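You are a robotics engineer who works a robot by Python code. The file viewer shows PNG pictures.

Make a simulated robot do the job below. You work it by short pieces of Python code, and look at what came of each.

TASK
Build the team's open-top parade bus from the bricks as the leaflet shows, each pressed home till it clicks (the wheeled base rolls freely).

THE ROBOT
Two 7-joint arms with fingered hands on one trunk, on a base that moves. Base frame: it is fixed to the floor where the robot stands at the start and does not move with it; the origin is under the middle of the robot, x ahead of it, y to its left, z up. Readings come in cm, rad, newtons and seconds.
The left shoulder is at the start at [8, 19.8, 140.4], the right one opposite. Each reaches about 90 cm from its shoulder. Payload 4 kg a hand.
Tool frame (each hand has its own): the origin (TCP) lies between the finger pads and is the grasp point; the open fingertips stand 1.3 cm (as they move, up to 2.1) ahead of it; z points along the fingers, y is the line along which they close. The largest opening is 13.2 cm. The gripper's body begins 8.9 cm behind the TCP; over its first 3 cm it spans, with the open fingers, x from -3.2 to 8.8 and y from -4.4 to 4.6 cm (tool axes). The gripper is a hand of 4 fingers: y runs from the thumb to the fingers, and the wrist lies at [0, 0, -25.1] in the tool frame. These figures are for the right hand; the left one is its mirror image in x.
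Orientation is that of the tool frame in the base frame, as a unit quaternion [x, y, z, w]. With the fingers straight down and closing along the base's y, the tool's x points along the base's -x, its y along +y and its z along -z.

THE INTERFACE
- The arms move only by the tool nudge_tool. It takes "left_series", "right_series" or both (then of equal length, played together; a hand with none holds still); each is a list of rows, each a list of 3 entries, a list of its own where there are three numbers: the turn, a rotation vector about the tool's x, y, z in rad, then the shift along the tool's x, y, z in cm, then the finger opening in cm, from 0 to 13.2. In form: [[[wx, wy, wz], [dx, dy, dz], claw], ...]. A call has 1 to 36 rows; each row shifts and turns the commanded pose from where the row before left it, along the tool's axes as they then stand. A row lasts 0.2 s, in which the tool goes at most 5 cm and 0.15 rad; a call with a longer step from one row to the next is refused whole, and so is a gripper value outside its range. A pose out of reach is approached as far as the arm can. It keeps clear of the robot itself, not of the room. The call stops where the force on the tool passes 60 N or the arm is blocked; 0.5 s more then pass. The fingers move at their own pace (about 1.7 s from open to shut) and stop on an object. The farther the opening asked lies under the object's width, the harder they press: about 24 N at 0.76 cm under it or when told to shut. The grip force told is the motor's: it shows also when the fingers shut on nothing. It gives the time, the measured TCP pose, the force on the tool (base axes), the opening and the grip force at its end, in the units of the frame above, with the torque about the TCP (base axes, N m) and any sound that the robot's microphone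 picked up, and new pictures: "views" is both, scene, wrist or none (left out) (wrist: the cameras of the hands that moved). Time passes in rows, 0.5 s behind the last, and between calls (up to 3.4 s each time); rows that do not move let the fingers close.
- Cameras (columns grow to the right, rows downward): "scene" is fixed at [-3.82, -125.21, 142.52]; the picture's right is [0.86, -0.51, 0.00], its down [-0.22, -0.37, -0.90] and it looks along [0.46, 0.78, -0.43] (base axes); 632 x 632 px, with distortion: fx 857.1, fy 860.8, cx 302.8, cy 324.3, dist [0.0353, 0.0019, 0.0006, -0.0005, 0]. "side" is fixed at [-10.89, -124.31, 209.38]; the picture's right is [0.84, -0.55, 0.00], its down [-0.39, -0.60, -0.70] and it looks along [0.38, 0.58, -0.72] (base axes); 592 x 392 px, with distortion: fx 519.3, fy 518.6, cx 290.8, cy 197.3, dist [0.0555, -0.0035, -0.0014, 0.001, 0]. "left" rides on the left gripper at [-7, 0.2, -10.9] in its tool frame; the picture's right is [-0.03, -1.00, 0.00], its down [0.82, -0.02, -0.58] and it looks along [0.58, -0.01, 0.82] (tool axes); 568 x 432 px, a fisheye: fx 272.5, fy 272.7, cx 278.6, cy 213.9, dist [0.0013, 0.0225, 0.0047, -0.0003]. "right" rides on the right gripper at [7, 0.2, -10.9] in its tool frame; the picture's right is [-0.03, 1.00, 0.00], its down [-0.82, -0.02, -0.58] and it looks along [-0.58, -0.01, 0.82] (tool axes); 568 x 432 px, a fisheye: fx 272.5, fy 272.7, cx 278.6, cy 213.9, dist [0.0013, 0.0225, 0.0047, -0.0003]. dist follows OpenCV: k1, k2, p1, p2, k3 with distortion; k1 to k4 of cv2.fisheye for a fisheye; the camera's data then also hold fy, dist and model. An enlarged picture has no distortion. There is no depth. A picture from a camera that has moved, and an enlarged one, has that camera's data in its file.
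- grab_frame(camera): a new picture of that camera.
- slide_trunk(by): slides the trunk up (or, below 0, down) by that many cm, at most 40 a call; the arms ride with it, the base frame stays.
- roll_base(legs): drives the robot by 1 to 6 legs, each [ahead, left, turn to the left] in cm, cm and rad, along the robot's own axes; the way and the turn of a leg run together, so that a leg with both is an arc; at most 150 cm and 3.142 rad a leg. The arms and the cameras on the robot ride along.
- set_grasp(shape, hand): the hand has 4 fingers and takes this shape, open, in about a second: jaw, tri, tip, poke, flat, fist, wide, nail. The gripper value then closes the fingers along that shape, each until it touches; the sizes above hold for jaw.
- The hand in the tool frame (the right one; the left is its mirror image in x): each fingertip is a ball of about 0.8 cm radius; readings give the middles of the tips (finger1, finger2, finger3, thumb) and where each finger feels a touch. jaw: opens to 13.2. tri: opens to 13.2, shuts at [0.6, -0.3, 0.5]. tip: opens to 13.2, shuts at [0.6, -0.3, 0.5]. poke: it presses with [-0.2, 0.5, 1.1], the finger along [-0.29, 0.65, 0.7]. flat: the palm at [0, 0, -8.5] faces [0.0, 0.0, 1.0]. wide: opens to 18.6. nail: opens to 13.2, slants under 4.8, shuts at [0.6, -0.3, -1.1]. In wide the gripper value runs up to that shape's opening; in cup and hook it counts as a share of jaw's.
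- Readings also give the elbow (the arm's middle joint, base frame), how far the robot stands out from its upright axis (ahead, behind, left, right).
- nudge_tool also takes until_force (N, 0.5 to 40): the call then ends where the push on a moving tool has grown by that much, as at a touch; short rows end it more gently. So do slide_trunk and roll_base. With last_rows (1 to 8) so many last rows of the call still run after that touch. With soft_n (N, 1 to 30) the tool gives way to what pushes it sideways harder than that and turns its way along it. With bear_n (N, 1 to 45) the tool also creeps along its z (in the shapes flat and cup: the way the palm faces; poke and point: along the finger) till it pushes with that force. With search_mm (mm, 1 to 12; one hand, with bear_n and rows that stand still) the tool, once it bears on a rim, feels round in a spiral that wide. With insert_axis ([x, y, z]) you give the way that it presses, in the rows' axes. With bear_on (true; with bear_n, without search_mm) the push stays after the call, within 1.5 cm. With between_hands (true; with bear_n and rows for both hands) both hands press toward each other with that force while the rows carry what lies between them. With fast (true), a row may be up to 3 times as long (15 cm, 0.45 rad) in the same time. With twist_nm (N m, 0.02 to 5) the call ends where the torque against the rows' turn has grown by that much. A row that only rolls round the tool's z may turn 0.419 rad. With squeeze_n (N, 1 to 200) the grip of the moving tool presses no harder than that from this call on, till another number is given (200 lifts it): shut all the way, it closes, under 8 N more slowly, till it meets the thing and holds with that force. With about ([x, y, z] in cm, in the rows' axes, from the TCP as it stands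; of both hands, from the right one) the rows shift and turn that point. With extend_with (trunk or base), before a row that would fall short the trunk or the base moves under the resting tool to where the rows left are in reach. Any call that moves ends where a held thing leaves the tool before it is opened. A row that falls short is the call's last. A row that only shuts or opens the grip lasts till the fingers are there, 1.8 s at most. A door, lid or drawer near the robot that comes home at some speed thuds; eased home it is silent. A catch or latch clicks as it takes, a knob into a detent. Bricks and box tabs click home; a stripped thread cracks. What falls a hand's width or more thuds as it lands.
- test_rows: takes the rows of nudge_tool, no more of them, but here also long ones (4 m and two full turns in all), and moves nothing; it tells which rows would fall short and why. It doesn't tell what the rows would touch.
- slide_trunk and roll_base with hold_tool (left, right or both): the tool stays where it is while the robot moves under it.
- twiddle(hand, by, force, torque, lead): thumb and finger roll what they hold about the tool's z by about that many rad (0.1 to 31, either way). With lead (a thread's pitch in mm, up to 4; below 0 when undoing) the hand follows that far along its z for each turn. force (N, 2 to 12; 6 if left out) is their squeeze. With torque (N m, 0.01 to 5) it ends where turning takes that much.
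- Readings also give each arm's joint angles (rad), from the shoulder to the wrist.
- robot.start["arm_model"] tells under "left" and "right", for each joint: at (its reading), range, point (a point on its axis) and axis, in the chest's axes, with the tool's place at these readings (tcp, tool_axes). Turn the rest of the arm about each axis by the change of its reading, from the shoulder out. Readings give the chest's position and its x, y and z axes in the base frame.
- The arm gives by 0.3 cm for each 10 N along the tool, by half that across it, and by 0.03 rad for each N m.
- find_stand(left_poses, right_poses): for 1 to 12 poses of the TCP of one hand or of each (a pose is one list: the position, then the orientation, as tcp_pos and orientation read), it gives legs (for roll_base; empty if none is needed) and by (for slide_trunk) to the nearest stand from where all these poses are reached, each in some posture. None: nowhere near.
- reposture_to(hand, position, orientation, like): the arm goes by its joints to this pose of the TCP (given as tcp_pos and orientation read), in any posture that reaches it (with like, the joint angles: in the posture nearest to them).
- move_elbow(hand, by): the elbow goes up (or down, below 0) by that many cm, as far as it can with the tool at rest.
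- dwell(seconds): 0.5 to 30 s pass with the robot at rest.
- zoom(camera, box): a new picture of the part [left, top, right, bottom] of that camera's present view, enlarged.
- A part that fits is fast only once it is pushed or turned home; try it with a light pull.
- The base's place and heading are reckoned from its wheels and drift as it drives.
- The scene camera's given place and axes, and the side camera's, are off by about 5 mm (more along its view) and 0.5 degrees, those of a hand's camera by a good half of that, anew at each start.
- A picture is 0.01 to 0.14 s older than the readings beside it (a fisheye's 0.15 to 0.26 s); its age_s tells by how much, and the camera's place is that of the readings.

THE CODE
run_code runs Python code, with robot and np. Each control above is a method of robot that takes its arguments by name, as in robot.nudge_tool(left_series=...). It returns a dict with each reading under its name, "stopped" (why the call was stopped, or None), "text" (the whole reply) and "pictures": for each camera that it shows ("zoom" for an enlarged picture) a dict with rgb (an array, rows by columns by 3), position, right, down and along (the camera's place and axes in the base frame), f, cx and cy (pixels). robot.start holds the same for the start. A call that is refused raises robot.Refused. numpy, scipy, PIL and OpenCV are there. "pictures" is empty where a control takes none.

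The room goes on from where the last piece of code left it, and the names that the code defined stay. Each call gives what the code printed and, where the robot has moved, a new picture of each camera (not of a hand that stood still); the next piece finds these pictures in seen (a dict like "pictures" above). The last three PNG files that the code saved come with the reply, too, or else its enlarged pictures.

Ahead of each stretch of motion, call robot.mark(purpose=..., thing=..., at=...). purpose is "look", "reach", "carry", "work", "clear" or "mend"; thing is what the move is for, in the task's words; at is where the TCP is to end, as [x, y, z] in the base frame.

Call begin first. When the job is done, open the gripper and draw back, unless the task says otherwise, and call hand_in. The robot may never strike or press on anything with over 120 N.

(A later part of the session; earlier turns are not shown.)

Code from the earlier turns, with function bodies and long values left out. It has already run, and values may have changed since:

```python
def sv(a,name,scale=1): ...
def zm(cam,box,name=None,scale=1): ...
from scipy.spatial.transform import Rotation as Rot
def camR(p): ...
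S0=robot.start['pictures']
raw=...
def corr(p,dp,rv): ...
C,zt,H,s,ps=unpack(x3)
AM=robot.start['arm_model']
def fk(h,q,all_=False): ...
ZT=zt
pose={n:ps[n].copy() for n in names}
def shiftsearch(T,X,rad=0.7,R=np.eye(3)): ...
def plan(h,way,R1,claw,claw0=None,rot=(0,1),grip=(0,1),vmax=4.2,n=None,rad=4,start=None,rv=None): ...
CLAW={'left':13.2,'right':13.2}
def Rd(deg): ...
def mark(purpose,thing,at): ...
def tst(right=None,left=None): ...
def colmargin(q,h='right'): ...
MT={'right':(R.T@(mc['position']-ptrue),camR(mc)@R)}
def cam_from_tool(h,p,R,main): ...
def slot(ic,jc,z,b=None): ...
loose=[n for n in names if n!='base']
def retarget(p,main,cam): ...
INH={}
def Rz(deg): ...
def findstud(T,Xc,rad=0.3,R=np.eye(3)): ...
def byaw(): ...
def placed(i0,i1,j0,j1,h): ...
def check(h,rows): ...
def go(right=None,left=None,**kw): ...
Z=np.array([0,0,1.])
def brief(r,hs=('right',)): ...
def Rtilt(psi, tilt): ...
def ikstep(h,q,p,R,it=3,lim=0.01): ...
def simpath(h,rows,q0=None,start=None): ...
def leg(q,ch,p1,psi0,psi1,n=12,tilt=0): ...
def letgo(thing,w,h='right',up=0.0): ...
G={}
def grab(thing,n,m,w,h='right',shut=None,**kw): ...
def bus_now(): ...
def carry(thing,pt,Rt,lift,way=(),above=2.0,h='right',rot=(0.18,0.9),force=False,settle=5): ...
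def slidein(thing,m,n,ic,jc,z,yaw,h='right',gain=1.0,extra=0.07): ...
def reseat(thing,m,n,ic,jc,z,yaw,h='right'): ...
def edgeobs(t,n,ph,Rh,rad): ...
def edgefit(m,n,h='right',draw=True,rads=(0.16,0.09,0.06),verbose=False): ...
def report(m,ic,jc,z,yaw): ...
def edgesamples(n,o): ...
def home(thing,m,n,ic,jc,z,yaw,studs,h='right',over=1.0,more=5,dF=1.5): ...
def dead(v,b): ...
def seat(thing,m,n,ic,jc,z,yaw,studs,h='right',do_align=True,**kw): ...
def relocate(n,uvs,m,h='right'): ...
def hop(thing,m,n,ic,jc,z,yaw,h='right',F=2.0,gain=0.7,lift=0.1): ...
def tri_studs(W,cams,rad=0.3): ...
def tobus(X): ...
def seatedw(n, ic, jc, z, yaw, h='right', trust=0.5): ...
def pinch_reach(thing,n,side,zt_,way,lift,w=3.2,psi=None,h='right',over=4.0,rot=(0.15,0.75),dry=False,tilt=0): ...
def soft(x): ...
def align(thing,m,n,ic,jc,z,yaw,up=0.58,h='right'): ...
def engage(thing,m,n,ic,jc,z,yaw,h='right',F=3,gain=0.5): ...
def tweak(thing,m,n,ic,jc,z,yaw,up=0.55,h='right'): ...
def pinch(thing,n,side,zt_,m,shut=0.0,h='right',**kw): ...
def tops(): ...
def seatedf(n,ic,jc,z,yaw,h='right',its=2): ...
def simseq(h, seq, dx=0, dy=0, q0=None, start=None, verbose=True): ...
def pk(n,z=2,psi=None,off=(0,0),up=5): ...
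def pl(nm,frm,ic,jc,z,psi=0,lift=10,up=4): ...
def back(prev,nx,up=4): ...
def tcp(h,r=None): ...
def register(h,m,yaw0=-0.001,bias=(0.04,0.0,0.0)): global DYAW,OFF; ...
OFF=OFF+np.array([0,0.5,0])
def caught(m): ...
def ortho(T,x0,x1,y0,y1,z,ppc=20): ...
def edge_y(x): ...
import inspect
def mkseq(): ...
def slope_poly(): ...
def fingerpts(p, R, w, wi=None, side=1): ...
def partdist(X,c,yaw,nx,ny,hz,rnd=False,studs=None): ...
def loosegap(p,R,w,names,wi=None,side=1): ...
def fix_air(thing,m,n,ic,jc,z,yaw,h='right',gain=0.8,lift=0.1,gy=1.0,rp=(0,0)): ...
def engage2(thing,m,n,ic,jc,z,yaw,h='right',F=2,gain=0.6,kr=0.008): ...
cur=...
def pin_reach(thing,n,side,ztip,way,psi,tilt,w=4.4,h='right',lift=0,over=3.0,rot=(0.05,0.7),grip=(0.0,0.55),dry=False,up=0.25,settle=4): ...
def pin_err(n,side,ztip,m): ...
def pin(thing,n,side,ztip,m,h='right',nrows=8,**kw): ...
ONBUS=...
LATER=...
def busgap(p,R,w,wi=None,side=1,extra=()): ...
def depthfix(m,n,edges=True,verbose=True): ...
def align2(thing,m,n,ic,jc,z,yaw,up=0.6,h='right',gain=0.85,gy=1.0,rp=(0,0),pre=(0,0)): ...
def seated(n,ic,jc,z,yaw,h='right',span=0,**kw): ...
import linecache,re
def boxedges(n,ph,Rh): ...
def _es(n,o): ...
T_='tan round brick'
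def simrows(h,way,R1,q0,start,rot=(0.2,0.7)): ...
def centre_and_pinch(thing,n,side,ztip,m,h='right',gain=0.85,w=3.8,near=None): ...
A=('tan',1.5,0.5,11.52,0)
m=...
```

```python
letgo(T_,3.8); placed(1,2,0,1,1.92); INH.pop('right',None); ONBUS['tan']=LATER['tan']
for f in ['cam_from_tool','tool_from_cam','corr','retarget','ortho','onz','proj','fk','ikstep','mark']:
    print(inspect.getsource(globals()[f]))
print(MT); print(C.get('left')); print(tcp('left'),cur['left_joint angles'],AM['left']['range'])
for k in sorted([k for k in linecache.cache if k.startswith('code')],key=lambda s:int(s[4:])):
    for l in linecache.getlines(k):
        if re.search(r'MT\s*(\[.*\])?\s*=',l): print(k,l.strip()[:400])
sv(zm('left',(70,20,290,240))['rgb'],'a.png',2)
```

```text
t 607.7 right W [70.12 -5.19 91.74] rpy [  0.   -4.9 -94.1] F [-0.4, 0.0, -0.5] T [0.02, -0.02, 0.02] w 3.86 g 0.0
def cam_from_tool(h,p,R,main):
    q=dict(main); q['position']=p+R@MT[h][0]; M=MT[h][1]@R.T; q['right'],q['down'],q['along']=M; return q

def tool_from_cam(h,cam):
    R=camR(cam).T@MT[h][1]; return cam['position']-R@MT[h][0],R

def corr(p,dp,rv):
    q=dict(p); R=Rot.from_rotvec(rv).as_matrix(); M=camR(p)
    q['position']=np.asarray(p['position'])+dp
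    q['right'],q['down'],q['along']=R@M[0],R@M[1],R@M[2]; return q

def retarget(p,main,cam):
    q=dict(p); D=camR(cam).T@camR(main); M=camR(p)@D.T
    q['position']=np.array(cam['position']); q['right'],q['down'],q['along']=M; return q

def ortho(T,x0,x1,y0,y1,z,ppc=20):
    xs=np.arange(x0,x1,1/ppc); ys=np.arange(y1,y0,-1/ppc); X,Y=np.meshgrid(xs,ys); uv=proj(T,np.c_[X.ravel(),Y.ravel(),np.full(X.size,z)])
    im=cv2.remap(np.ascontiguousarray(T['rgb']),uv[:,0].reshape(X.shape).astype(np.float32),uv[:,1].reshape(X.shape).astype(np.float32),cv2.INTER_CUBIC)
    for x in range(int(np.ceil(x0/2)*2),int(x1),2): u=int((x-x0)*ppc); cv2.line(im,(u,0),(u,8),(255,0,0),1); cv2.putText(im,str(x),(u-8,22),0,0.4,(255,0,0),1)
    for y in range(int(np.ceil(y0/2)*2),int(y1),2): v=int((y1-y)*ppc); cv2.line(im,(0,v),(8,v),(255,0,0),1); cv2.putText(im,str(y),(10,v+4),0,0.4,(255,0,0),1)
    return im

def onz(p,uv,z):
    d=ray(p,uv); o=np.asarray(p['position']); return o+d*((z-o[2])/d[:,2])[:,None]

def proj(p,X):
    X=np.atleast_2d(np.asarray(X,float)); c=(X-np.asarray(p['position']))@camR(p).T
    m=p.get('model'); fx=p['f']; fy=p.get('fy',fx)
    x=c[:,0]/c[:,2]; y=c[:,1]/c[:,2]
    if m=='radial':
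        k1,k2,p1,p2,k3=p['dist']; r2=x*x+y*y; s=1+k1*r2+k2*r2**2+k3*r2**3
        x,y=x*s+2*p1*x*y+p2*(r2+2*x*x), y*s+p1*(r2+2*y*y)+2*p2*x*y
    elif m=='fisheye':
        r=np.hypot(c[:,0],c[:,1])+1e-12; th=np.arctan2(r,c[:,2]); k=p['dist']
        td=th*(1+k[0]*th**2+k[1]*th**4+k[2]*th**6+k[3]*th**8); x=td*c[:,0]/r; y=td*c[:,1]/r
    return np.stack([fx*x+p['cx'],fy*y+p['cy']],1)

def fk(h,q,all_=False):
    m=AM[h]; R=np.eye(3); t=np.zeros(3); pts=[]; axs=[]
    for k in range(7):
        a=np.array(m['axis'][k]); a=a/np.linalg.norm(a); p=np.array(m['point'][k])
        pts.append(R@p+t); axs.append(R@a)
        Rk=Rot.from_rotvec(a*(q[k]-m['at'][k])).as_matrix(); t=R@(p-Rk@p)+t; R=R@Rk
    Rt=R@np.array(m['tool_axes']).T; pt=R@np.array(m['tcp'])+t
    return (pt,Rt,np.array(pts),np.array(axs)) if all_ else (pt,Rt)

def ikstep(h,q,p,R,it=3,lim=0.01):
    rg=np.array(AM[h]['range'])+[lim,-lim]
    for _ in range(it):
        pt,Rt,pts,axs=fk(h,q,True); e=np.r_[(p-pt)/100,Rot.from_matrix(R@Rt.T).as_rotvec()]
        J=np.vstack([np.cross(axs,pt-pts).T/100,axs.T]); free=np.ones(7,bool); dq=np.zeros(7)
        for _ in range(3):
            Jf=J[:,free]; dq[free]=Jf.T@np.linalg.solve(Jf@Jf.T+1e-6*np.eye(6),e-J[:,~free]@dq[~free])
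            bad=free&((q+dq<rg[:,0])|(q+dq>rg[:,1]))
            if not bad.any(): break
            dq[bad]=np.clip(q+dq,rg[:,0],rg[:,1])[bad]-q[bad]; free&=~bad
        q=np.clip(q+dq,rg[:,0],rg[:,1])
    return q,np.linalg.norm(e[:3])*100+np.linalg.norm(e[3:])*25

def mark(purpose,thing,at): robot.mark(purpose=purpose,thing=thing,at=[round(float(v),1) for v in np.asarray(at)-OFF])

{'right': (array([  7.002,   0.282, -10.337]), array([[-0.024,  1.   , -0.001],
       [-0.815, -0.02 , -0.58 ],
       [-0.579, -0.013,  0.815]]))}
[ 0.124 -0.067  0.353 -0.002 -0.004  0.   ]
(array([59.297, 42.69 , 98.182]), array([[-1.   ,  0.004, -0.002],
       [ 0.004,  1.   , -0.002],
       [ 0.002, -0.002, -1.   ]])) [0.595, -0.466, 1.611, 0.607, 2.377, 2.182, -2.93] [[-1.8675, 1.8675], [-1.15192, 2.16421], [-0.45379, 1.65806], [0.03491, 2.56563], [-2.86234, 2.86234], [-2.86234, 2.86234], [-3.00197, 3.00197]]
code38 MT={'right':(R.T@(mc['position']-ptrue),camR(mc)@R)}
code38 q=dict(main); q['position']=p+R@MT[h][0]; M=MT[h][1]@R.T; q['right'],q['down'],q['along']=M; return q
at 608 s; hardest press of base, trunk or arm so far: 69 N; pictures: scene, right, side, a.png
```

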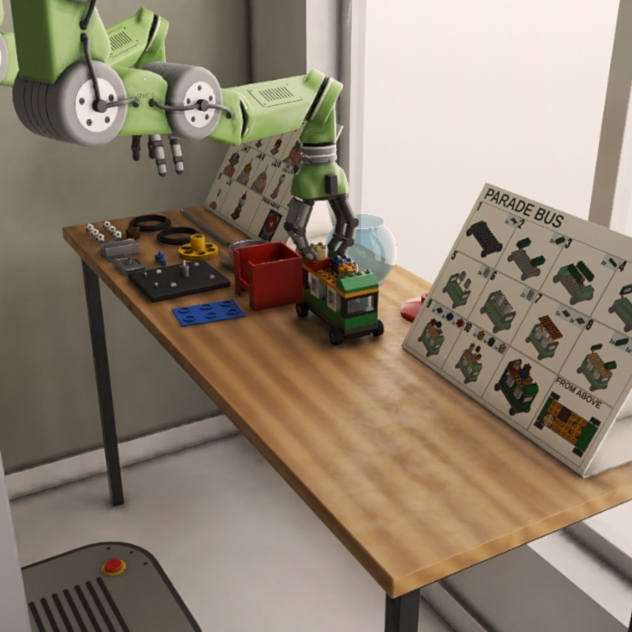

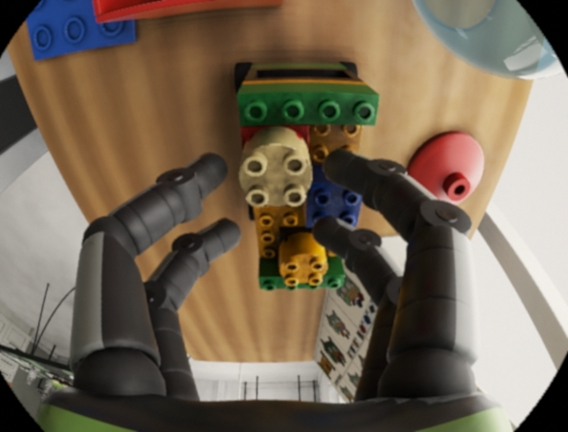

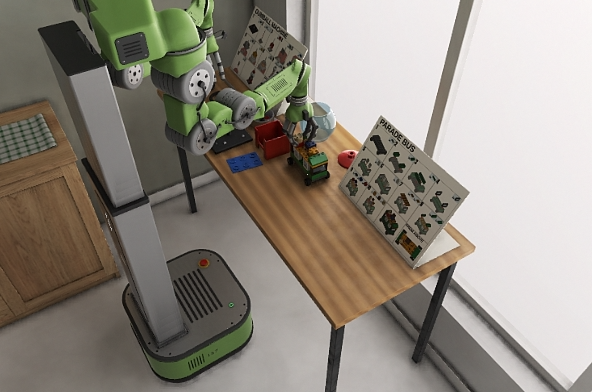

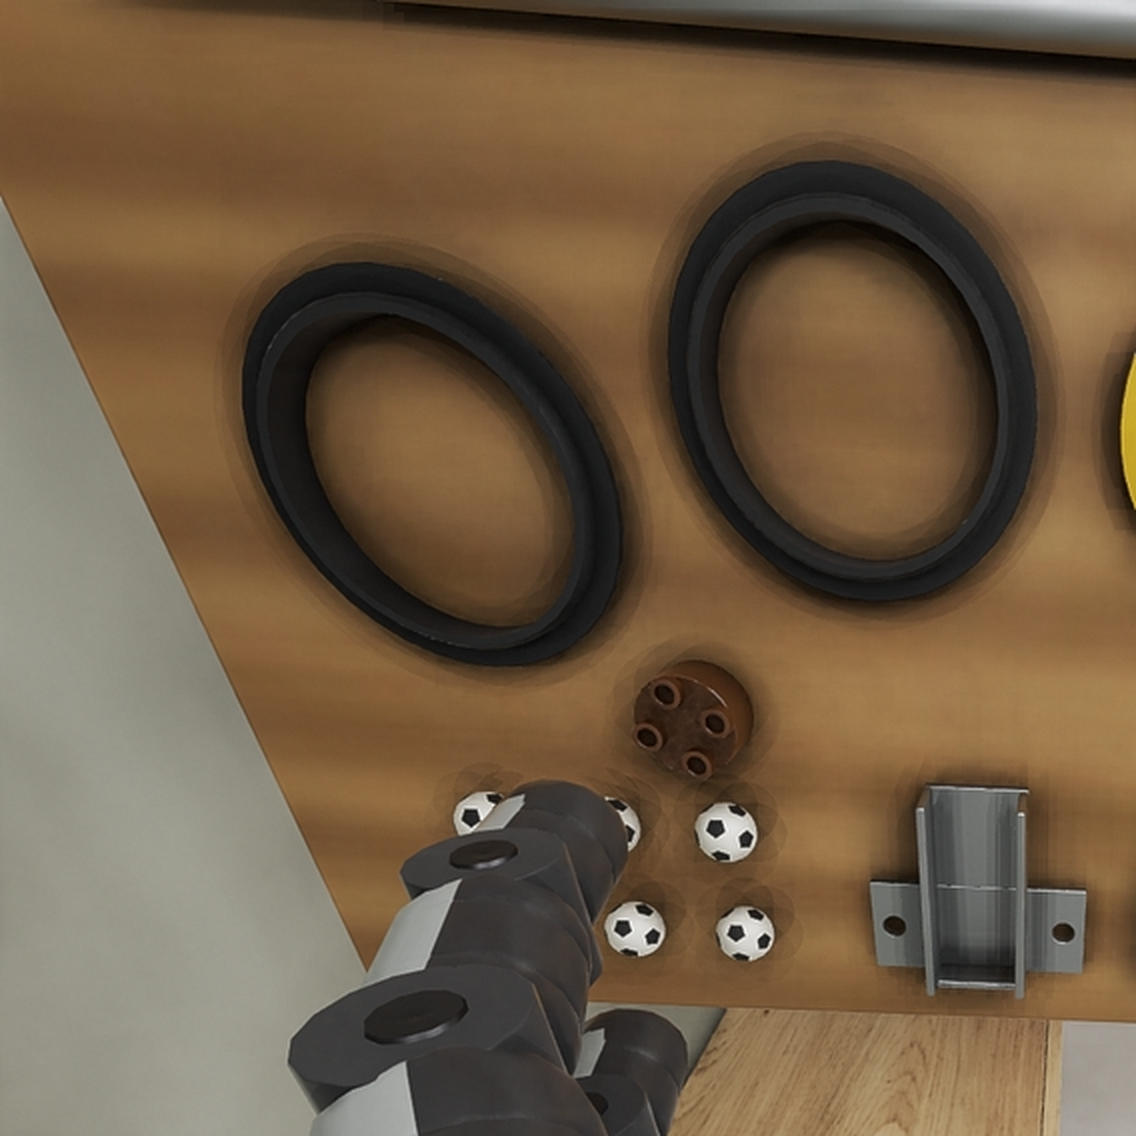

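```python
main=robot.grab_frame(camera='left')['pictures']['left']
r_=cur; pr=np.array(r_['left_tcp_pos']); Rr=Rot.from_quat(r_['left_orientation']).as_matrix()
print('nominal mount',Rr.T@(np.array(main['position'])-pr),camR(main)@Rr)
p0=np.array(robot.start['left_tcp_pos']); R0=Rot.from_quat(robot.start['left_orientation']).as_matrix(); c0=corr(robot.start['pictures']['left'],C['left'][:3],C['left'][3:])
print('start corrected',R0.T@(c0['position']-p0))
MT['left']=(np.array([-7.1,0.15,-10.9]),camR(main)@Rr)
p,R=tcp('left'); cam=cam_from_tool('left',p,R,main)
t=retarget(zm('left',(90,50,290,230)),main,cam)
im=ortho(t,44,72,42,72,ZT+1.0,36); sv(im,'a.png')
t2=retarget(zm('left',(140,100,205,165)),main,cam)
X0=np.array([[55.79,55.04],[57.20,54.26],[58.09,55.60],[56.75,56.52]]); X0=np.c_[X0,np.full(4,ZT+2.32)]
sh,sc=shiftsearch([t2],X0,0.8); print(sh,sc)
X=[findstud([t2],x+sh,0.3) for x in X0]; print([None if f is None else (f[0].round(2),round(f[1],2)) for f in X])
```

```text
nominal mount [ -7.086   0.305 -10.905] [[-0.025 -1.     0.002]
 [ 0.816 -0.022 -0.577]
 [ 0.577 -0.013  0.817]]
start corrected [ -7.144   0.323 -11.173]
[-0.08 -0.1  -0.  ] 0.744401375649637
[(array([55.78, 55.05, 80.58]), np.float64(0.8)), (array([57.11, 54.19, 80.58]), np.float64(0.8)), (array([57.97, 55.52, 80.58]), np.float64(0.8)), (array([56.64, 56.39, 80.58]), np.float64(0.8))]
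at 608 s; hardest press of base, trunk or arm so far: 69 N; pictures: a.png
```

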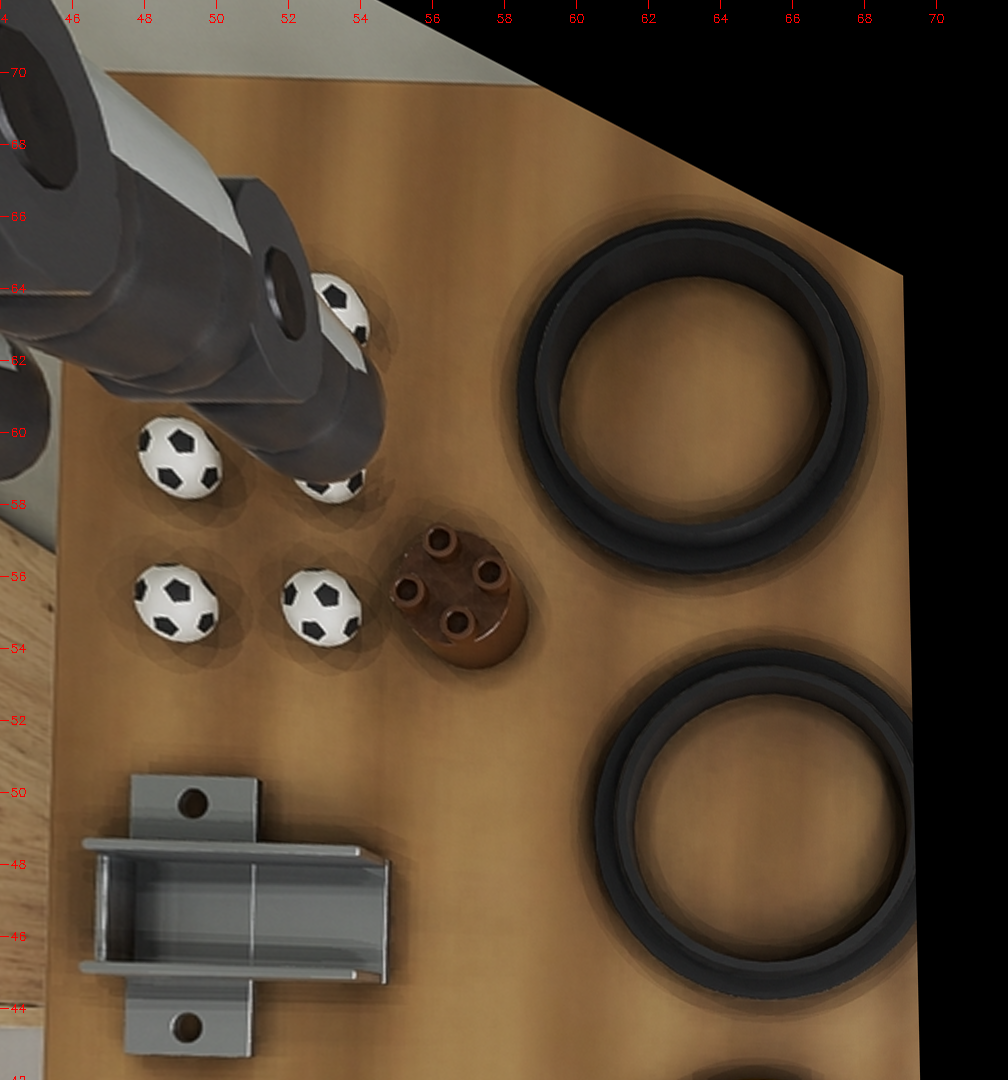

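```python
Xb=np.array([f[0] for f in X]); raw['brown']=(2,2,'brick',[]); yb=np.arctan2(*((Xb[1]-Xb[0]+Xb[2]-Xb[3])[[1,0]]))
pose['brown']=np.r_[Xb.mean(0)[:2],yb]; loose.append('brown') if 'brown' not in loose else None; print(pose['brown'],np.degrees(yb))
BALLS=np.array([[52.95,55.1],[53.1,59.1],[53.2,63.3],[48.9,55.2],[49,59.3]])
def kitgap(p,R,w,wi=None,side=1):
    X,r=fingerpts(p,R,w,wi,side); z=X[:,2]-ZT
    gb=min((np.linalg.norm(X-np.r_[b,ZT+1.0],axis=1)-1.05-r).min() for b in BALLS); gr=9
    for c in([63.27,61.2],[65.35,49.2]):
        d=np.linalg.norm(X[:,:2]-c,axis=1)
        for rad,hh in((4.95,0.9),(4.35,1.9)): gr=min(gr,(np.hypot(np.maximum(d-rad,0),np.maximum(z-hh,0))-r).min())
    gc=(np.sqrt(np.maximum(X[:,0]-55,0)**2+np.maximum(X[:,1]-48.9,0)**2+np.maximum(z-4,0)**2)-r).min()
    return gb,gr,gc
res=[]
for psi in range(-220,11,10):
  for side in(1,-1):
    for tl in(0,8,16,22):
        Rg=Rtilt(psi,tl*side); g=np.r_[pose['brown'][:2],ZT+1.42]-Rg@np.array([1.8*side,0,0.48])
        ks=np.array([kitgap(g,Rg,4.2)]+[kitgap(g,Rg,2.5,wi,side) for wi in(2.5,1,-0.6)]).min(0)
        if ks.min()<0.45: continue
        for k in range(-3,3):
            pp=byaw()+psi-np.degrees(yb)+90*k
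            if not -250<pp<-55: continue
            Rp=Rtilt(pp,tl*side); gp=slot(3.5,2.5,11.52+1.25)-Rp@np.array([1.8*side,0,0.4])
            bs=[busgap(gp,Rp,2.5,-0.6,side),busgap(gp+0.1*Z,Rp,2.5,1.2,side),busgap(gp+0.1*Z,Rp,3.8)]
            bm=min([v for b_ in bs for kk,v in b_.items() if kk!='blue']+[1.0])
            if bm>0.25 and abs(pp-psi)<130: res.append((round(min(ks.min(),bm),2),psi,side,tl,round(pp),ks.round(2).tolist(),bm))
res.sort(reverse=True)
for r_ in res[:40]: print(r_)
```

```text
[56.874 55.289 -0.574] -32.89875112851688
at 608 s; hardest press of base, trunk or arm so far: 69 N; pictures: none, as the robot has not moved
```

```python
print('table')
for psi in range(-220,31,10):
  out=[]
  for side in(1,-1):
    for tl in(0,12,22):
        Rg=Rtilt(psi,tl*side); g=np.r_[pose['brown'][:2],ZT+1.42]-Rg@np.array([1.8*side,0,0.48])
        ks=np.array([kitgap(g,Rg,4.0)]+[kitgap(g,Rg,2.5,wi,side) for wi in(2.5,1,-0.6)]).min(0)
        out.append(f"s{side:+d}t{tl}:{ks[0]:.1f}/{ks[1]:.1f}/{ks[2]:.1f}")
  print(psi,' '.join(out))
print('bus')
for rel in range(-180,180,15):
  out=[]
  for tl in(0,12,22,28):
    side=1; Rp=Rtilt(byaw()+rel,tl); gp=slot(3.5,2.5,11.52+1.25)-Rp@np.array([1.8*side,0,0.4])
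    bs=[busgap(gp,Rp,2.5,-0.6,side),busgap(gp+0.1*Z,Rp,2.5,1.2,side),busgap(gp+0.1*Z,Rp,3.6)]
    bm=min([(v,kk) for b_ in bs for kk,v in b_.items() if kk!='blue']+[(1.0,'')]); out.append(f"t{tl}:{bm[0]:.2f}{bm[1]}")
  print(rel,' '.join(out))
```

```text
table
-220 s+1t0:-1.0/0.0/1.8 s+1t12:-0.5/-0.0/1.4 s+1t22:-0.1/-0.1/1.0 s-1t0:1.0/0.0/0.7 s-1t12:1.0/0.0/0.6 s-1t22:0.9/0.0/0.7
-210 s+1t0:-1.4/0.2/1.3 s+1t12:-0.7/0.1/1.0 s+1t22:-0.2/-0.0/0.8 s-1t0:1.5/-0.2/1.3 s-1t12:1.4/0.2/1.4 s-1t22:1.4/0.3/1.3
-200 s+1t0:-1.4/0.5/1.0 s+1t12:-0.8/0.4/1.0 s+1t22:-0.2/0.2/1.0 s-1t0:1.8/-0.7/1.0 s-1t12:1.8/-0.2/1.2 s-1t22:1.8/0.2/1.3
-190 s+1t0:-1.3/0.9/1.1 s+1t12:-0.7/0.8/1.4 s+1t22:-0.1/0.6/1.5 s-1t0:2.2/-0.8/1.1 s-1t12:2.2/-0.5/0.9 s-1t22:2.2/-0.0/0.9
-180 s+1t0:-1.3/1.4/0.7 s+1t12:-0.6/1.3/0.9 s+1t22:-0.1/1.1/1.0 s-1t0:2.0/-0.8/1.6 s-1t12:1.9/-0.6/1.1 s-1t22:1.7/-0.0/0.8
-170 s+1t0:-1.4/1.8/0.2 s+1t12:-0.7/1.8/0.5 s+1t22:-0.1/1.7/0.7 s-1t0:1.5/-0.8/2.3 s-1t12:1.3/-0.6/1.7 s-1t22:1.1/-0.0/1.1
-160 s+1t0:-1.4/2.2/-0.2 s+1t12:-0.8/1.9/0.3 s+1t22:-0.1/1.7/0.8 s-1t0:1.0/-0.7/3.1 s-1t12:0.8/-0.5/2.4 s-1t22:0.6/0.0/1.8
-150 s+1t0:-1.4/1.7/0.3 s+1t12:-0.7/1.5/0.8 s+1t22:-0.1/1.3/1.2 s-1t0:0.5/-0.4/3.9 s-1t12:0.4/-0.2/3.2 s-1t22:0.3/0.3/2.6
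-140 s+1t0:-1.2/1.4/1.0 s+1t12:-0.6/1.3/1.3 s+1t22:-0.1/1.1/1.6 s-1t0:0.3/-0.3/4.6 s-1t12:0.2/0.0/4.0 s-1t22:0.2/0.5/3.4
-130 s+1t0:-0.9/1.2/1.6 s+1t12:-0.4/1.2/1.8 s+1t22:0.0/1.1/1.9 s-1t0:0.3/-0.3/5.2 s-1t12:0.3/-0.0/4.8 s-1t22:0.4/0.5/4.2
-120 s+1t0:-0.3/1.2/2.0 s+1t12:0.0/1.3/2.1 s+1t22:0.3/1.3/2.3 s-1t0:0.4/-0.5/5.7 s-1t12:0.3/-0.3/5.5 s-1t22:0.2/0.2/5.0
-110 s+1t0:-0.1/1.0/2.2 s+1t12:-0.1/1.4/2.3 s+1t22:-0.1/1.7/2.5 s-1t0:-0.1/-0.8/6.0 s-1t12:-0.2/-0.6/6.0 s-1t22:-0.3/-0.0/5.7
-100 s+1t0:-0.5/0.5/2.2 s+1t12:-0.5/1.1/2.3 s+1t22:-0.5/1.4/2.5 s-1t0:-0.5/-0.8/5.9 s-1t12:-0.6/-0.6/5.6 s-1t22:-0.6/-0.0/4.8
-90 s+1t0:-0.8/0.3/1.8 s+1t12:-0.8/0.8/2.0 s+1t22:-0.7/0.8/2.2 s-1t0:-0.9/-0.8/5.4 s-1t12:-0.8/-0.6/4.8 s-1t22:-0.8/-0.0/4.0
-80 s+1t0:-0.7/0.2/1.1 s+1t12:-0.7/0.6/1.6 s+1t22:-0.8/0.4/1.8 s-1t0:-0.9/-0.8/4.6 s-1t12:-0.7/-0.4/3.9 s-1t22:-0.7/0.0/3.2
-70 s+1t0:-0.4/0.2/0.5 s+1t12:-0.4/0.2/1.0 s+1t22:-0.5/0.1/1.5 s-1t0:-0.5/-0.5/3.8 s-1t12:-0.3/-0.0/3.2 s-1t22:-0.3/0.4/2.5
-60 s+1t0:0.1/0.1/-0.0 s+1t12:0.0/0.0/0.5 s+1t22:-0.0/-0.1/1.0 s-1t0:-0.2/0.0/3.1 s-1t12:0.1/0.1/2.5 s-1t22:0.1/0.2/1.9
-50 s+1t0:0.6/-0.0/-0.1 s+1t12:0.5/-0.1/0.2 s+1t22:0.5/-0.1/0.7 s-1t0:-0.5/-0.0/2.4 s-1t12:-0.2/-0.0/1.9 s-1t22:0.2/-0.0/1.4
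-40 s+1t0:1.0/0.0/0.7 s+1t12:1.0/0.0/0.6 s+1t22:0.9/0.0/0.7 s-1t0:-1.0/0.0/1.8 s-1t12:-0.5/-0.0/1.4 s-1t22:-0.1/-0.1/1.0
-30 s+1t0:1.5/-0.2/1.3 s+1t12:1.4/0.2/1.4 s+1t22:1.4/0.3/1.3 s-1t0:-1.4/0.2/1.3 s-1t12:-0.7/0.1/1.0 s-1t22:-0.2/-0.0/0.8
-20 s+1t0:1.8/-0.7/1.0 s+1t12:1.8/-0.2/1.2 s+1t22:1.8/0.2/1.3 s-1t0:-1.4/0.5/1.0 s-1t12:-0.8/0.4/1.0 s-1t22:-0.2/0.2/1.0
-10 s+1t0:2.2/-0.8/1.1 s+1t12:2.2/-0.5/0.9 s+1t22:2.2/-0.0/0.9 s-1t0:-1.3/0.9/1.1 s-1t12:-0.7/0.8/1.4 s-1t22:-0.1/0.6/1.5
0 s+1t0:2.0/-0.8/1.6 s+1t12:1.9/-0.6/1.1 s+1t22:1.7/-0.0/0.8 s-1t0:-1.3/1.4/0.7 s-1t12:-0.6/1.3/0.9 s-1t22:-0.1/1.1/1.0
10 s+1t0:1.5/-0.8/2.3 s+1t12:1.3/-0.6/1.7 s+1t22:1.1/-0.0/1.1 s-1t0:-1.4/1.8/0.2 s-1t12:-0.7/1.8/0.5 s-1t22:-0.1/1.7/0.7
20 s+1t0:1.0/-0.7/3.1 s+1t12:0.8/-0.5/2.4 s+1t22:0.6/0.0/1.8 s-1t0:-1.4/2.2/-0.2 s-1t12:-0.8/1.9/0.3 s-1t22:-0.1/1.7/0.8
30 s+1t0:0.5/-0.4/3.9 s+1t12:0.4/-0.2/3.2 s+1t22:0.3/0.3/2.6 s-1t0:-1.4/1.7/0.3 s-1t12:-0.7/1.5/0.8 s-1t22:-0.1/1.3/1.2
bus
-180 t0:-0.88tan t12:-0.82tan t22:-0.51tan t28:-0.21tan
-165 t0:-0.86tan t12:-0.83tan t22:-0.55tan t28:-0.23tan
-150 t0:-0.86tan t12:-0.85tan t22:-0.65tan t28:-0.34tan
-135 t0:-0.85tan t12:-0.82tan t22:-0.65tan t28:-0.31tan
-120 t0:-0.86tan t12:-0.85tan t22:-0.65tan t28:-0.34tan
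-105 t0:-0.86tan t12:-0.83tan t22:-0.55tan t28:-0.23tan
-90 t0:-0.88tan t12:-0.82tan t22:-0.51tan t28:-0.21tan
-75 t0:-0.86tan t12:-0.78tan t22:-0.44tan t28:-0.16tan
-60 t0:-0.73tan t12:-0.70tan t22:-0.67tan t28:-0.63tan
-45 t0:-0.88tan t12:-0.88tan t22:-0.88tan t28:-0.86tan
-30 t0:-0.73tan t12:-0.79tan t22:-0.85tan t28:-0.89tan
-15 t0:-0.73org t12:-0.26tan t22:-0.40tan t28:-0.49tan
0 t0:-0.73org t12:-0.07org t22:0.35tan t28:0.22tan
15 t0:-0.63org t12:0.03org t22:0.67org t28:1.00
30 t0:-0.62org t12:0.04org t22:0.67org t28:1.00
45 t0:0.14org t12:0.56org t22:0.66org t28:0.65org
60 t0:0.32org t12:0.32org t22:0.31org t28:0.31org
75 t0:0.05org t12:0.05org t22:0.05org t28:0.05org
90 t0:0.17org t12:0.12org t22:0.08org t28:0.05org
105 t0:-0.11tan t12:-0.26tan t22:-0.40tan t28:-0.49tan
120 t0:-0.73tan t12:-0.79tan t22:-0.85tan t28:-0.89tan
135 t0:-0.88tan t12:-0.88tan t22:-0.88tan t28:-0.86tan
150 t0:-0.73tan t12:-0.70tan t22:-0.67tan t28:-0.63tan
165 t0:-0.86tan t12:-0.78tan t22:-0.44tan t28:-0.16tan
at 608 s; hardest press of base, trunk or arm so far: 69 N; pictures: none, as the robot has not moved
```

```python
for psi in(-32,-28,-25,-22):
    for tl in(22,25,28):
        Rg=Rtilt(psi,tl); g=np.r_[pose['brown'][:2],ZT+1.42]-Rg@np.array([1.8,0,0.48])
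        ks=np.array([kitgap(g,Rg,4.0)]+[kitgap(g,Rg,2.5,wi,1) for wi in(2.5,1,-0.6)]).min(0)
        Rp=Rtilt(byaw()+psi-np.degrees(yb),tl); gp=slot(3.5,2.5,11.52+1.25)-Rp@np.array([1.8,0,0.4])
        print(psi,tl,ks.round(2),busgap(gp,Rp,2.5,-0.6,1),busgap(gp+0.1*Z,Rp,3.6))
def armW(h,q):
    pt,Rt,pts,axs=fk(h,np.array(q),True); Cp=np.array(cur['chest position'])+OFF; Ca=np.array(cur['chest axes']).T
    P_=np.vstack([pts,pt])@Ca.T+Cp; return np.vstack([np.linspace(P_[k],P_[k+1],6) for k in range(7)])
def occl(X,c):
    o=np.array(S0[c]['position']); t=slot(3.5,2.5,13); d=(t-o)/np.linalg.norm(t-o); s=(X-o)@d; return np.linalg.norm(X-o-np.outer(s,d),axis=1)[s<np.linalg.norm(t-o)].min()
psi,tl=-27,24; Rg=Rtilt(psi,tl); g=np.r_[pose['brown'][:2],ZT+1.42]-Rg@np.array([1.8,0,0.48])
pL,RL=tcp('left'); sL=simrows('left',[g+[0,0,9],g],Rg,cur['left_joint angles'],(pL,RL),rot=(0.0,0.8))
Rp=Rtilt(byaw()+psi-np.degrees(yb),tl); gp=slot(3.5,2.5,11.52+1.42)-Rp@np.array([1.8,0,0.48])
sL2=simrows('left',[g+[0,0,9],np.array([62,20,ZT+19]),gp+[0,0,6],gp],Rp,sL[-1,:7],(g,Rg),rot=(0.15,0.85))
print('left',sL[:,-1].min().round(1),sL[-1,:7].round(2),sL2[:,-1].min().round(1),sL2[-1,:7].round(2),sL2[:,6].min().round(2))
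XL=np.vstack([armW('left',q[:7]) for q in sL2[::3]]+[armW('left',sL2[-1,:7])])
pR,RRt=tcp('right')
for tgt in([50,-14,97],[50,-20,97],[52,-26,95],[46,-20,92],[55,-20,100],[56,-35,90],[60,-50,88],[52,-58,88]):
    s=simrows('right',[pR+[0,0,5],np.array(tgt,float)],Rd(-94),cur['right_joint angles'],(pR,RRt)); XR=armW('right',s[-1,:7])
    print(tgt,'gap',s[:,-1].min().round(1),'occl',occl(XR,'scene').round(1),occl(XR,'side').round(1),'to left arm',np.linalg.norm(XR[:,None]-XL[None],axis=2).min().round(1),s[-1,:7].round(2))
```

```text
-32 22 [1.29 0.26 1.19] {'blue': 0.38, 'org': 0.57, 'tan': 0.4} {'blue': 0.79, 'org': 0.67, 'tan': 0.48}
-32 25 [1.26 0.27 1.18] {'blue': 0.38, 'org': 0.75, 'tan': 0.33} {'blue': 0.79, 'org': 0.85, 'tan': 0.43}
-32 28 [1.22 0.28 1.18] {'blue': 0.38, 'org': 0.94, 'tan': 0.27} {'blue': 0.79, 'tan': 0.38}
-28 22 [1.46 0.41 1.44] {'blue': 0.32, 'org': 0.58, 'tan': 0.62} {'blue': 0.78, 'org': 0.67, 'tan': 0.73}
-28 25 [1.43 0.43 1.42] {'blue': 0.32, 'org': 0.76, 'tan': 0.56} {'blue': 0.78, 'org': 0.85, 'tan': 0.68}
-28 28 [1.4  0.44 1.41] {'blue': 0.32, 'org': 0.95, 'tan': 0.5} {'blue': 0.78, 'tan': 0.63}
-25 22 [1.59 0.43 1.59] {'blue': 0.28, 'org': 0.61, 'tan': 0.79} {'blue': 0.74, 'org': 0.67, 'tan': 0.91}
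-25 25 [1.56 0.51 1.61] {'blue': 0.28, 'org': 0.79, 'tan': 0.73} {'blue': 0.74, 'org': 0.85, 'tan': 0.86}
-25 28 [1.54 0.51 1.58] {'blue': 0.28, 'org': 0.98, 'tan': 0.67} {'blue': 0.74, 'tan': 0.81}
-22 22 [1.71 0.31 1.43] {'blue': 0.24, 'org': 0.67, 'tan': 0.97} {'blue': 0.7, 'org': 0.67}
-22 25 [1.69 0.45 1.48] {'blue': 0.24, 'org': 0.85, 'tan': 0.9} {'blue': 0.7, 'org': 0.85}
-22 28 [1.67 0.58 1.53] {'blue': 0.24, 'tan': 0.84} {'blue': 0.7, 'tan': 1.0}
left 3.5 [-0.43 -1.14 -0.44  2.56  2.16  2.85 -2.99] 2.4 [-1.8   2.15 -0.44  0.04  1.68 -1.56  2.41] -2.99
[50, -14, 97] gap 5.2 occl 15.9 15.0 to left arm 5.0 [-0.21 -1.14  1.49  1.45  0.82 -2.27  1.09]
[50, -20, 97] gap 1.4 occl 12.6 11.5 to left arm 5.0 [ 0.04 -1.14  1.46  1.49  0.83 -2.28  0.86]
[52, -26, 95] gap -2.8 occl 7.7 6.4 to left arm 5.0 [ 0.26 -1.11  1.61  1.21  0.72 -2.11  0.53]
[46, -20, 92] gap 1.3 occl 16.0 14.8 to left arm 5.0 [ 0.05 -1.14  1.19  1.66  0.73 -2.11  0.74]
[55, -20, 100] gap 1.6 occl 8.4 7.5 to left arm 5.0 [ 0.03 -1.01  1.65  1.23  0.89 -2.37  0.92]
[56, -35, 90] gap 0.3 occl 1.4 3.1 to left arm 5.0 [ 0.49 -0.72  1.51  0.8   0.63 -1.93  0.2 ]
[60, -50, 88] gap 3.6 occl 7.0 8.6 to left arm 5.0 [ 0.74 -0.04  1.09  0.48  0.59 -1.85 -0.09]
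[52, -58, 88] gap 1.7 occl 4.1 13.3 to left arm 5.0 [ 0.98  0.01  1.04  0.47  0.58 -1.85 -0.33]
at 608 s; hardest press of base, trunk or arm so far: 69 N; pictures: none, as the robot has not moved
```

```python
q=np.array(cur['left_joint angles']); pt,Rt,pts,axs=fk('left',q,True); print(axs[6],Rt[:,2]); 
for dpsi in(-30,30):
    print(dpsi,tst(left=[[[0,0,-np.radians(dpsi)],[0,0,0],13.2]]))
s=simrows('left',[g+[0,0,9],g],Rg,q,(pL,RL),rot=(0.0,0.8)); print(s.round(2))
```

```text
[-0.002  0.001  1.   ] [ 0.002 -0.001 -1.   ]
-30 left hand would fall short: row 1 (row 1: joint 3, 7 at its end (1 is at the shoulder); short by 0.2 cm and 0.401 rad; another posture of the arm reaches the last pose; with extend_with the robot looks for a place from which the rows are in reach)
30 every row is in reach
[[ 0.63 -0.48  1.6   0.63  2.44  2.14 -2.97  3.63]
 [ 0.68 -0.48  1.65  0.5   2.58  1.97 -2.99  3.47]
 [ 0.71 -0.37  1.65  0.24  2.75  1.72 -2.99  5.1 ]
 [ 0.69 -0.32  1.65  0.12  2.85  1.58 -2.99  5.9 ]
 [ 0.62 -0.36  1.41  0.48  2.85  1.63 -2.99  5.58]
 [ 0.56 -0.24  0.88  0.99  2.85  1.69 -2.99  7.65]
 [ 0.51  0.26 -0.3   1.74  2.85  1.74 -2.99 16.02]
 [-0.45 -1.14  0.74  2.56  2.85  2.85 -2.99  8.11]
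 [-0.43 -1.14 -0.44  2.56  2.16  2.85 -2.99  7.88]]
at 608 s; hardest press of base, trunk or arm so far: 69 N; pictures: scene, side
```

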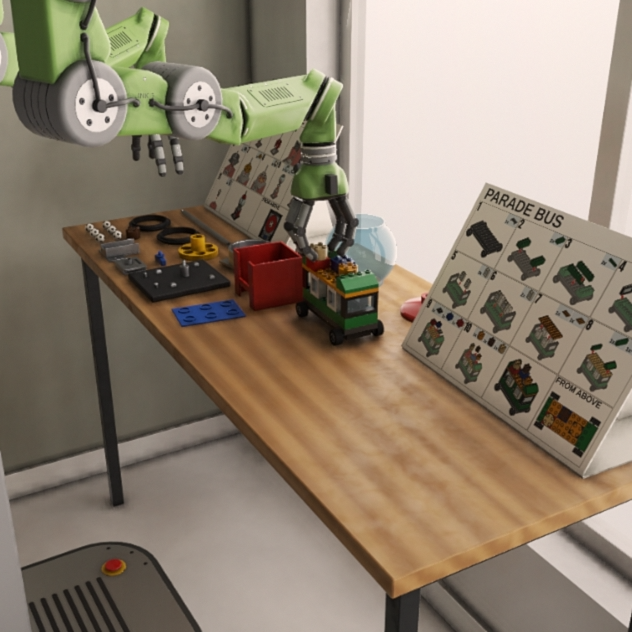

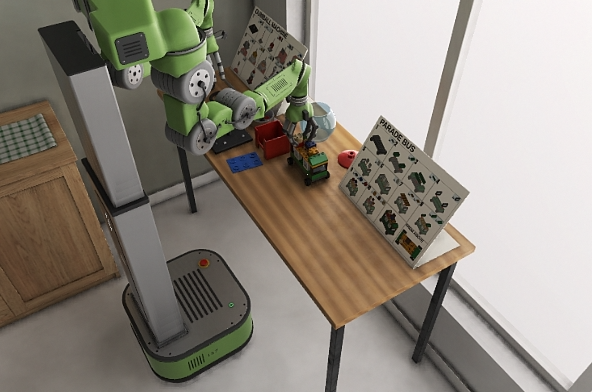

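```python
phi,tl=-26,24; psi=phi+180; Rg=Rtilt(psi,-tl); g=np.r_[pose['brown'][:2],ZT+1.42]-Rg@np.array([-1.8,0,0.48])
print(np.array([kitgap(g,Rg,4.0)]+[kitgap(g,Rg,2.5,wi,-1) for wi in(2.5,1,-0.6)]).min(0))
rv=Rot.from_matrix(Rg@RL.T).as_rotvec(); print(np.degrees(rv))
rowsL=plan('left',[g+[0,-1,11],g+[0,0,3]],Rg,4.2,rot=(0,0.92),rad=4); print(len(rowsL))
sL=simpath('left',rowsL); print(sL[::3].round(2),sL[-1].round(2)); print(tst(left=rowsL))
Rp=Rtilt(byaw()+psi-np.degrees(yb),-tl); gp=slot(3.5,2.5,11.52+1.42)-Rp@np.array([-1.8,0,0.48])
sL2=simrows('left',[g+[0,0,9],np.array([62,20,ZT+19]),gp+[0,0,6],gp],Rp,sL[-1,:7],(g+[0,0,3],Rg),rot=(0.15,0.85)); print(sL2[::3].round(2),sL2[-1].round(2))
XL=np.vstack([armW('left',q[:7])[12:] for q in sL2[::3]]+[armW('left',sL2[-1,:7])[12:]])
print('left occl',occl(armW('left',sL2[-1,:7])[:36],'scene'),occl(armW('left',sL2[-1,:7])[:36],'side'))
for tgt in([50,-14,97],[48,-16,94],[50,-17,94],[46,-18,92],[60,-50,88],[64,-54,92]):
    s=simrows('right',[pR+[0,0,5],np.array(tgt,float)],Rd(-94),cur['right_joint angles'],(pR,RRt)); XR=armW('right',s[-1,:7])[12:]
    print(tgt,'gap',s[:,-1].min().round(1),'occl',occl(XR,'scene').round(1),occl(XR,'side').round(1),'to left arm',np.linalg.norm(XR[:,None]-XL[None],axis=2).min().round(1),s[-1,:7].round(2))
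```

```text
[1.528 0.485 1.558]
[-31.928   7.596 151.245]
25
[[ 0.6  -0.45  1.6   0.6   2.38  2.2  -2.88  4.28]
 [ 0.67 -0.33  1.49  0.57  2.41  2.22 -2.69  5.84]
 [ 0.76 -0.2   1.36  0.54  2.46  2.24 -2.41  7.61]
 [ 0.85 -0.08  1.2   0.55  2.55  2.23 -2.07  9.13]
 [ 0.93  0.    1.05  0.59  2.66  2.18 -1.68 10.18]
 [ 0.99  0.04  0.92  0.65  2.79  2.08 -1.27 10.59]
 [ 1.02  0.13  0.55  0.96  2.85  2.05 -0.91 11.84]
 [ 1.04  0.54 -0.44  1.62  2.85  2.07 -0.64 17.97]
 [ 1.05  0.52 -0.44  1.64  2.85  2.07 -0.58 17.65]] [ 1.05  0.52 -0.44  1.64  2.85  2.07 -0.58 17.65]
left hand would fall short: row 22, 23, 24 (row 22: joint 5 at its end (1 is at the shoulder); short by 0.9 cm and 0.07 rad; another posture of the arm reaches the last pose; with extend_with the robot looks for a place from which the rows are in reach)
[[ 1.05  0.52 -0.44  1.66  2.83  2.1  -0.59 17.64]
 [ 0.96  0.41 -0.41  1.98  2.62  2.46 -0.67 16.57]
 [ 0.72  0.26 -0.4   2.26  2.45  2.69 -0.76 15.45]
 [ 0.39  0.24 -0.44  2.41  2.31  2.85 -0.8  15.62]
 [ 0.04  0.36 -0.44  2.32  2.3   2.85 -0.71 16.22]
 [-0.23  0.54 -0.38  2.    2.5   2.6  -0.48 17.46]
 [-0.4   0.73 -0.39  1.62  2.75  2.19 -0.21 18.72]] [-0.4   0.71 -0.41  1.56  2.82  2.07 -0.17 18.57]
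left occl 20.60279321638053 18.248913704659326
[50, -14, 97] gap 5.2 occl 15.9 15.0 to left arm 22.4 [-0.21 -1.14  1.49  1.45  0.82 -2.27  1.09]
[48, -16, 94] gap 4.2 occl 16.5 15.5 to left arm 25.0 [-0.14 -1.14  1.33  1.56  0.76 -2.18  0.97]
[50, -17, 94] gap 3.5 occl 14.2 13.2 to left arm 23.5 [-0.09 -1.14  1.45  1.41  0.73 -2.13  0.89]
[46, -18, 92] gap 3.0 occl 17.0 15.9 to left arm 27.6 [-0.05 -1.14  1.19  1.66  0.73 -2.11  0.84]
[60, -50, 88] gap 3.6 occl 7.0 8.6 to left arm 36.2 [ 0.74 -0.04  1.09  0.48  0.59 -1.85 -0.09]
[64, -54, 92] gap 5.1 occl 10.4 5.8 to left arm 38.1 [ 0.74  0.25  0.94  0.37  0.61 -1.9  -0.07]
at 608 s; hardest press of base, trunk or arm so far: 69 N; pictures: scene, side
```

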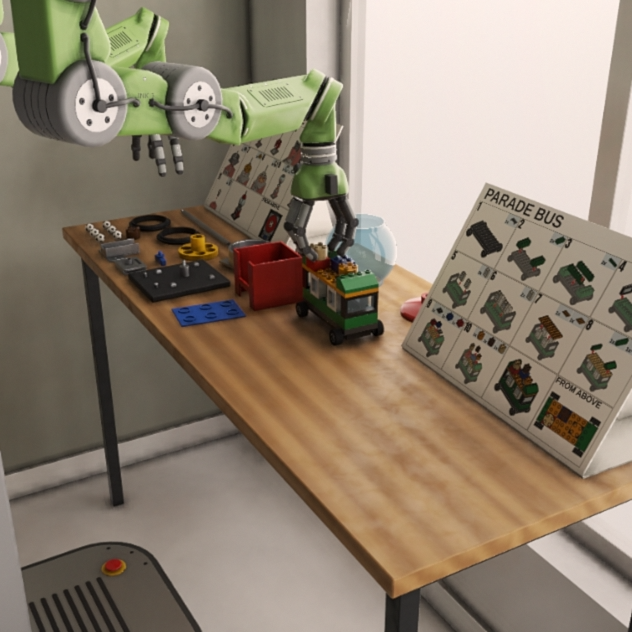

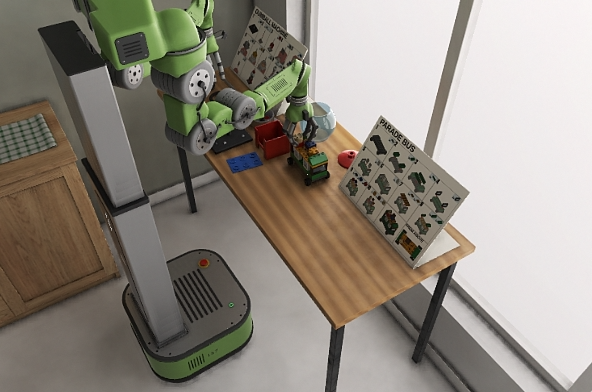

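```python
for phi in(-36,-33,-30):
  for tl in(6,10,14):
    psi=phi+180; Rg=Rtilt(psi,-tl); g=np.r_[pose['brown'][:2],ZT+1.42]-Rg@np.array([-1.8,0,0.48])
    ks=np.array([kitgap(g,Rg,3.9)]+[kitgap(g,Rg,2.5,wi,-1) for wi in(2.5,1,-0.6)]).min(0)
    rowsL=plan('left',[g+[0,-1,11],g],Rg,4.2,rot=(0,0.92),rad=4); sL=simpath('left',rowsL)
    Rp=Rtilt(byaw()+psi-np.degrees(yb)+90,-tl); gp=slot(3.5,2.5,11.52+1.42)-Rp@np.array([-1.8,0,0.48])
    sL2=simrows('left',[g+[0,0,9],np.array([63,20,ZT+19]),gp+[0,0,6],gp],Rp,sL[-1,:7],(g,Rg),rot=(0.15,0.85))
    g2=gp-0.17*Z
    print(phi,tl,ks.round(2),sL[-1].round(2),'|',sL2[-1].round(2),sL2[:,4].max().round(2),sL2[:,-1].min().round(1),busgap(g2,Rp,2.5,-0.6,-1),busgap(g2+0.1*Z,Rp,3.6))
```

```text
-36 6 [1.23 0.11 1.04] [ 0.87  0.15  0.61  0.65  2.74  1.68 -0.45 12.95] | [-0.53  0.46  0.46  0.74  2.49  1.9   1.37 14.66] 2.73 2.3 {'blue': 0.41, 'org': 0.37, 'tan': 0.82} {'blue': 0.84, 'org': 0.14, 'tan': 0.85}
-36 10 [1.21 0.13 0.98] [ 0.91  0.15  0.61  0.65  2.81  1.68 -0.5  12.72] | [-0.55  0.36  0.54  0.78  2.48  1.85  1.41 13.44] 2.8 1.8 {'blue': 0.41, 'org': 0.36, 'tan': 0.75} {'blue': 0.84, 'org': 0.13, 'tan': 0.8}
-36 14 [1.18 0.14 0.95] [ 0.95  0.2   0.44  0.81  2.85  1.74 -0.57 13.42] | [-0.56  0.35  0.41  1.    2.45  1.86  1.41 13.21] 2.84 3.0 {'blue': 0.41, 'org': 0.34, 'tan': 0.68} {'blue': 0.84, 'org': 0.12, 'tan': 0.74}
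-33 6 [1.35 0.18 1.31] [ 0.87  0.15  0.6   0.66  2.74  1.68 -0.4  12.94] | [-0.53  0.46  0.46  0.74  2.48  1.9   1.42 14.69] 2.73 2.3 {'blue': 0.45, 'org': 0.42, 'tan': 0.66} {'blue': 0.84, 'org': 0.2, 'tan': 0.68}
-33 10 [1.33 0.2  1.23] [ 0.91  0.14  0.61  0.66  2.81  1.67 -0.45 12.62] | [-0.55  0.37  0.54  0.78  2.47  1.85  1.46 13.48] 2.8 1.7 {'blue': 0.45, 'org': 0.39, 'tan': 0.59} {'blue': 0.84, 'org': 0.19, 'tan': 0.62}
-33 14 [1.31 0.22 1.18] [ 0.95  0.21  0.41  0.85  2.85  1.74 -0.51 13.44] | [-0.57  0.37  0.37  1.03  2.43  1.87  1.46 13.42] 2.84 3.4 {'blue': 0.45, 'org': 0.37, 'tan': 0.52} {'blue': 0.84, 'org': 0.17, 'tan': 0.57}
-30 6 [1.46 0.04 1.51] [ 0.87  0.15  0.6   0.66  2.74  1.67 -0.34 12.92] | [-0.53  0.46  0.45  0.74  2.47  1.91  1.47 14.71] 2.73 2.3 {'blue': 0.41, 'org': 0.47, 'tan': 0.51} {'blue': 0.84, 'org': 0.28, 'tan': 0.51}
-30 10 [1.45 0.19 1.5 ] [ 0.91  0.14  0.61  0.67  2.82  1.67 -0.39 12.52] | [-0.55  0.37  0.53  0.78  2.46  1.86  1.51 13.52] 2.8 1.7 {'blue': 0.41, 'org': 0.45, 'tan': 0.43} {'blue': 0.84, 'org': 0.25, 'tan': 0.45}
-30 14 [1.43 0.31 1.42] [ 0.95  0.21  0.38  0.89  2.85  1.74 -0.46 13.46] | [-0.57  0.39  0.33  1.05  2.41  1.89  1.51 13.61] 2.84 3.7 {'blue': 0.41, 'org': 0.42, 'tan': 0.36} {'blue': 0.84, 'org': 0.23, 'tan': 0.39}
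at 608 s; hardest press of base, trunk or arm so far: 69 N; pictures: none, as the robot has not moved
```

```python
pR,RRt=tcp('right'); tgt=np.array([48,-16,94.0])
rows=plan('right',[pR+[0,0,5],np.array([58,-11,97.0]),tgt],Rd(-94),6.0,grip=(0.35,1.0),rad=3)
if check('right',rows):
    mark('clear','tan round brick',tgt); go(right=rows); print(cur['right_joint angles'],colmargin(cur['right_joint angles']))
    n='brown'; T_='brown round brick'; phi,tl=-32,10; psi=phi+180; Rg=Rtilt(psi,-tl); g=np.r_[pose[n][:2],ZT+1.42]-Rg@np.array([-1.8,0,0.48]); G['left']=(g,Rg)
    CLAW['left']=13.2
    rowsL=plan('left',[g+[0,-1,12],g+[0,0,3.0]],Rg,4.0,rot=(0,0.92),grip=(0.1,0.7),rad=4)+[[[0,0,0],[0,0,0],4.0]]*5
    if not cur['stopped'] and check('left',rowsL):
        mark('reach',T_,g+[0,0,3]); go(left=rowsL); print(cur['left_joint angles'],cur['left_fingertips'])
```

```text
10 rows; column gap 4.2 joint margin 0.01 2 every row is in reach
t 610.0 right W [ 47.95 -15.89  94.22] rpy [  0.   -0.2 -93.9] F [0.5, 0.3, -1.2] T [0.01, 0.01, 0.04] w 5.99 g 0.1
[-0.148, -1.182, 1.398, 1.51, 0.737, -2.14, 0.951] 4.32765327067589
29 rows; column gap 4.3 joint margin 0.07 3 every row is in reach
t 615.9 left W [58.43 54.6  83.55] rpy [ -0.1  10.1 147.9] F [0.06, 0.01, -0.16] T [0.02, 0.02, 0.0] w 4.04 g 0.1
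[0.909, 0.113, 0.627, 0.782, 2.749, 1.813, -0.471] [[-1.74, 2.74, 0.49], [1.78, 2.83, 0.49], [1.78, -2.81, 0.53], [-1.74, -2.82, 0.41]]
at 616 s; hardest press of base, trunk or arm so far: 69 N; pictures: scene, right, left, side
```

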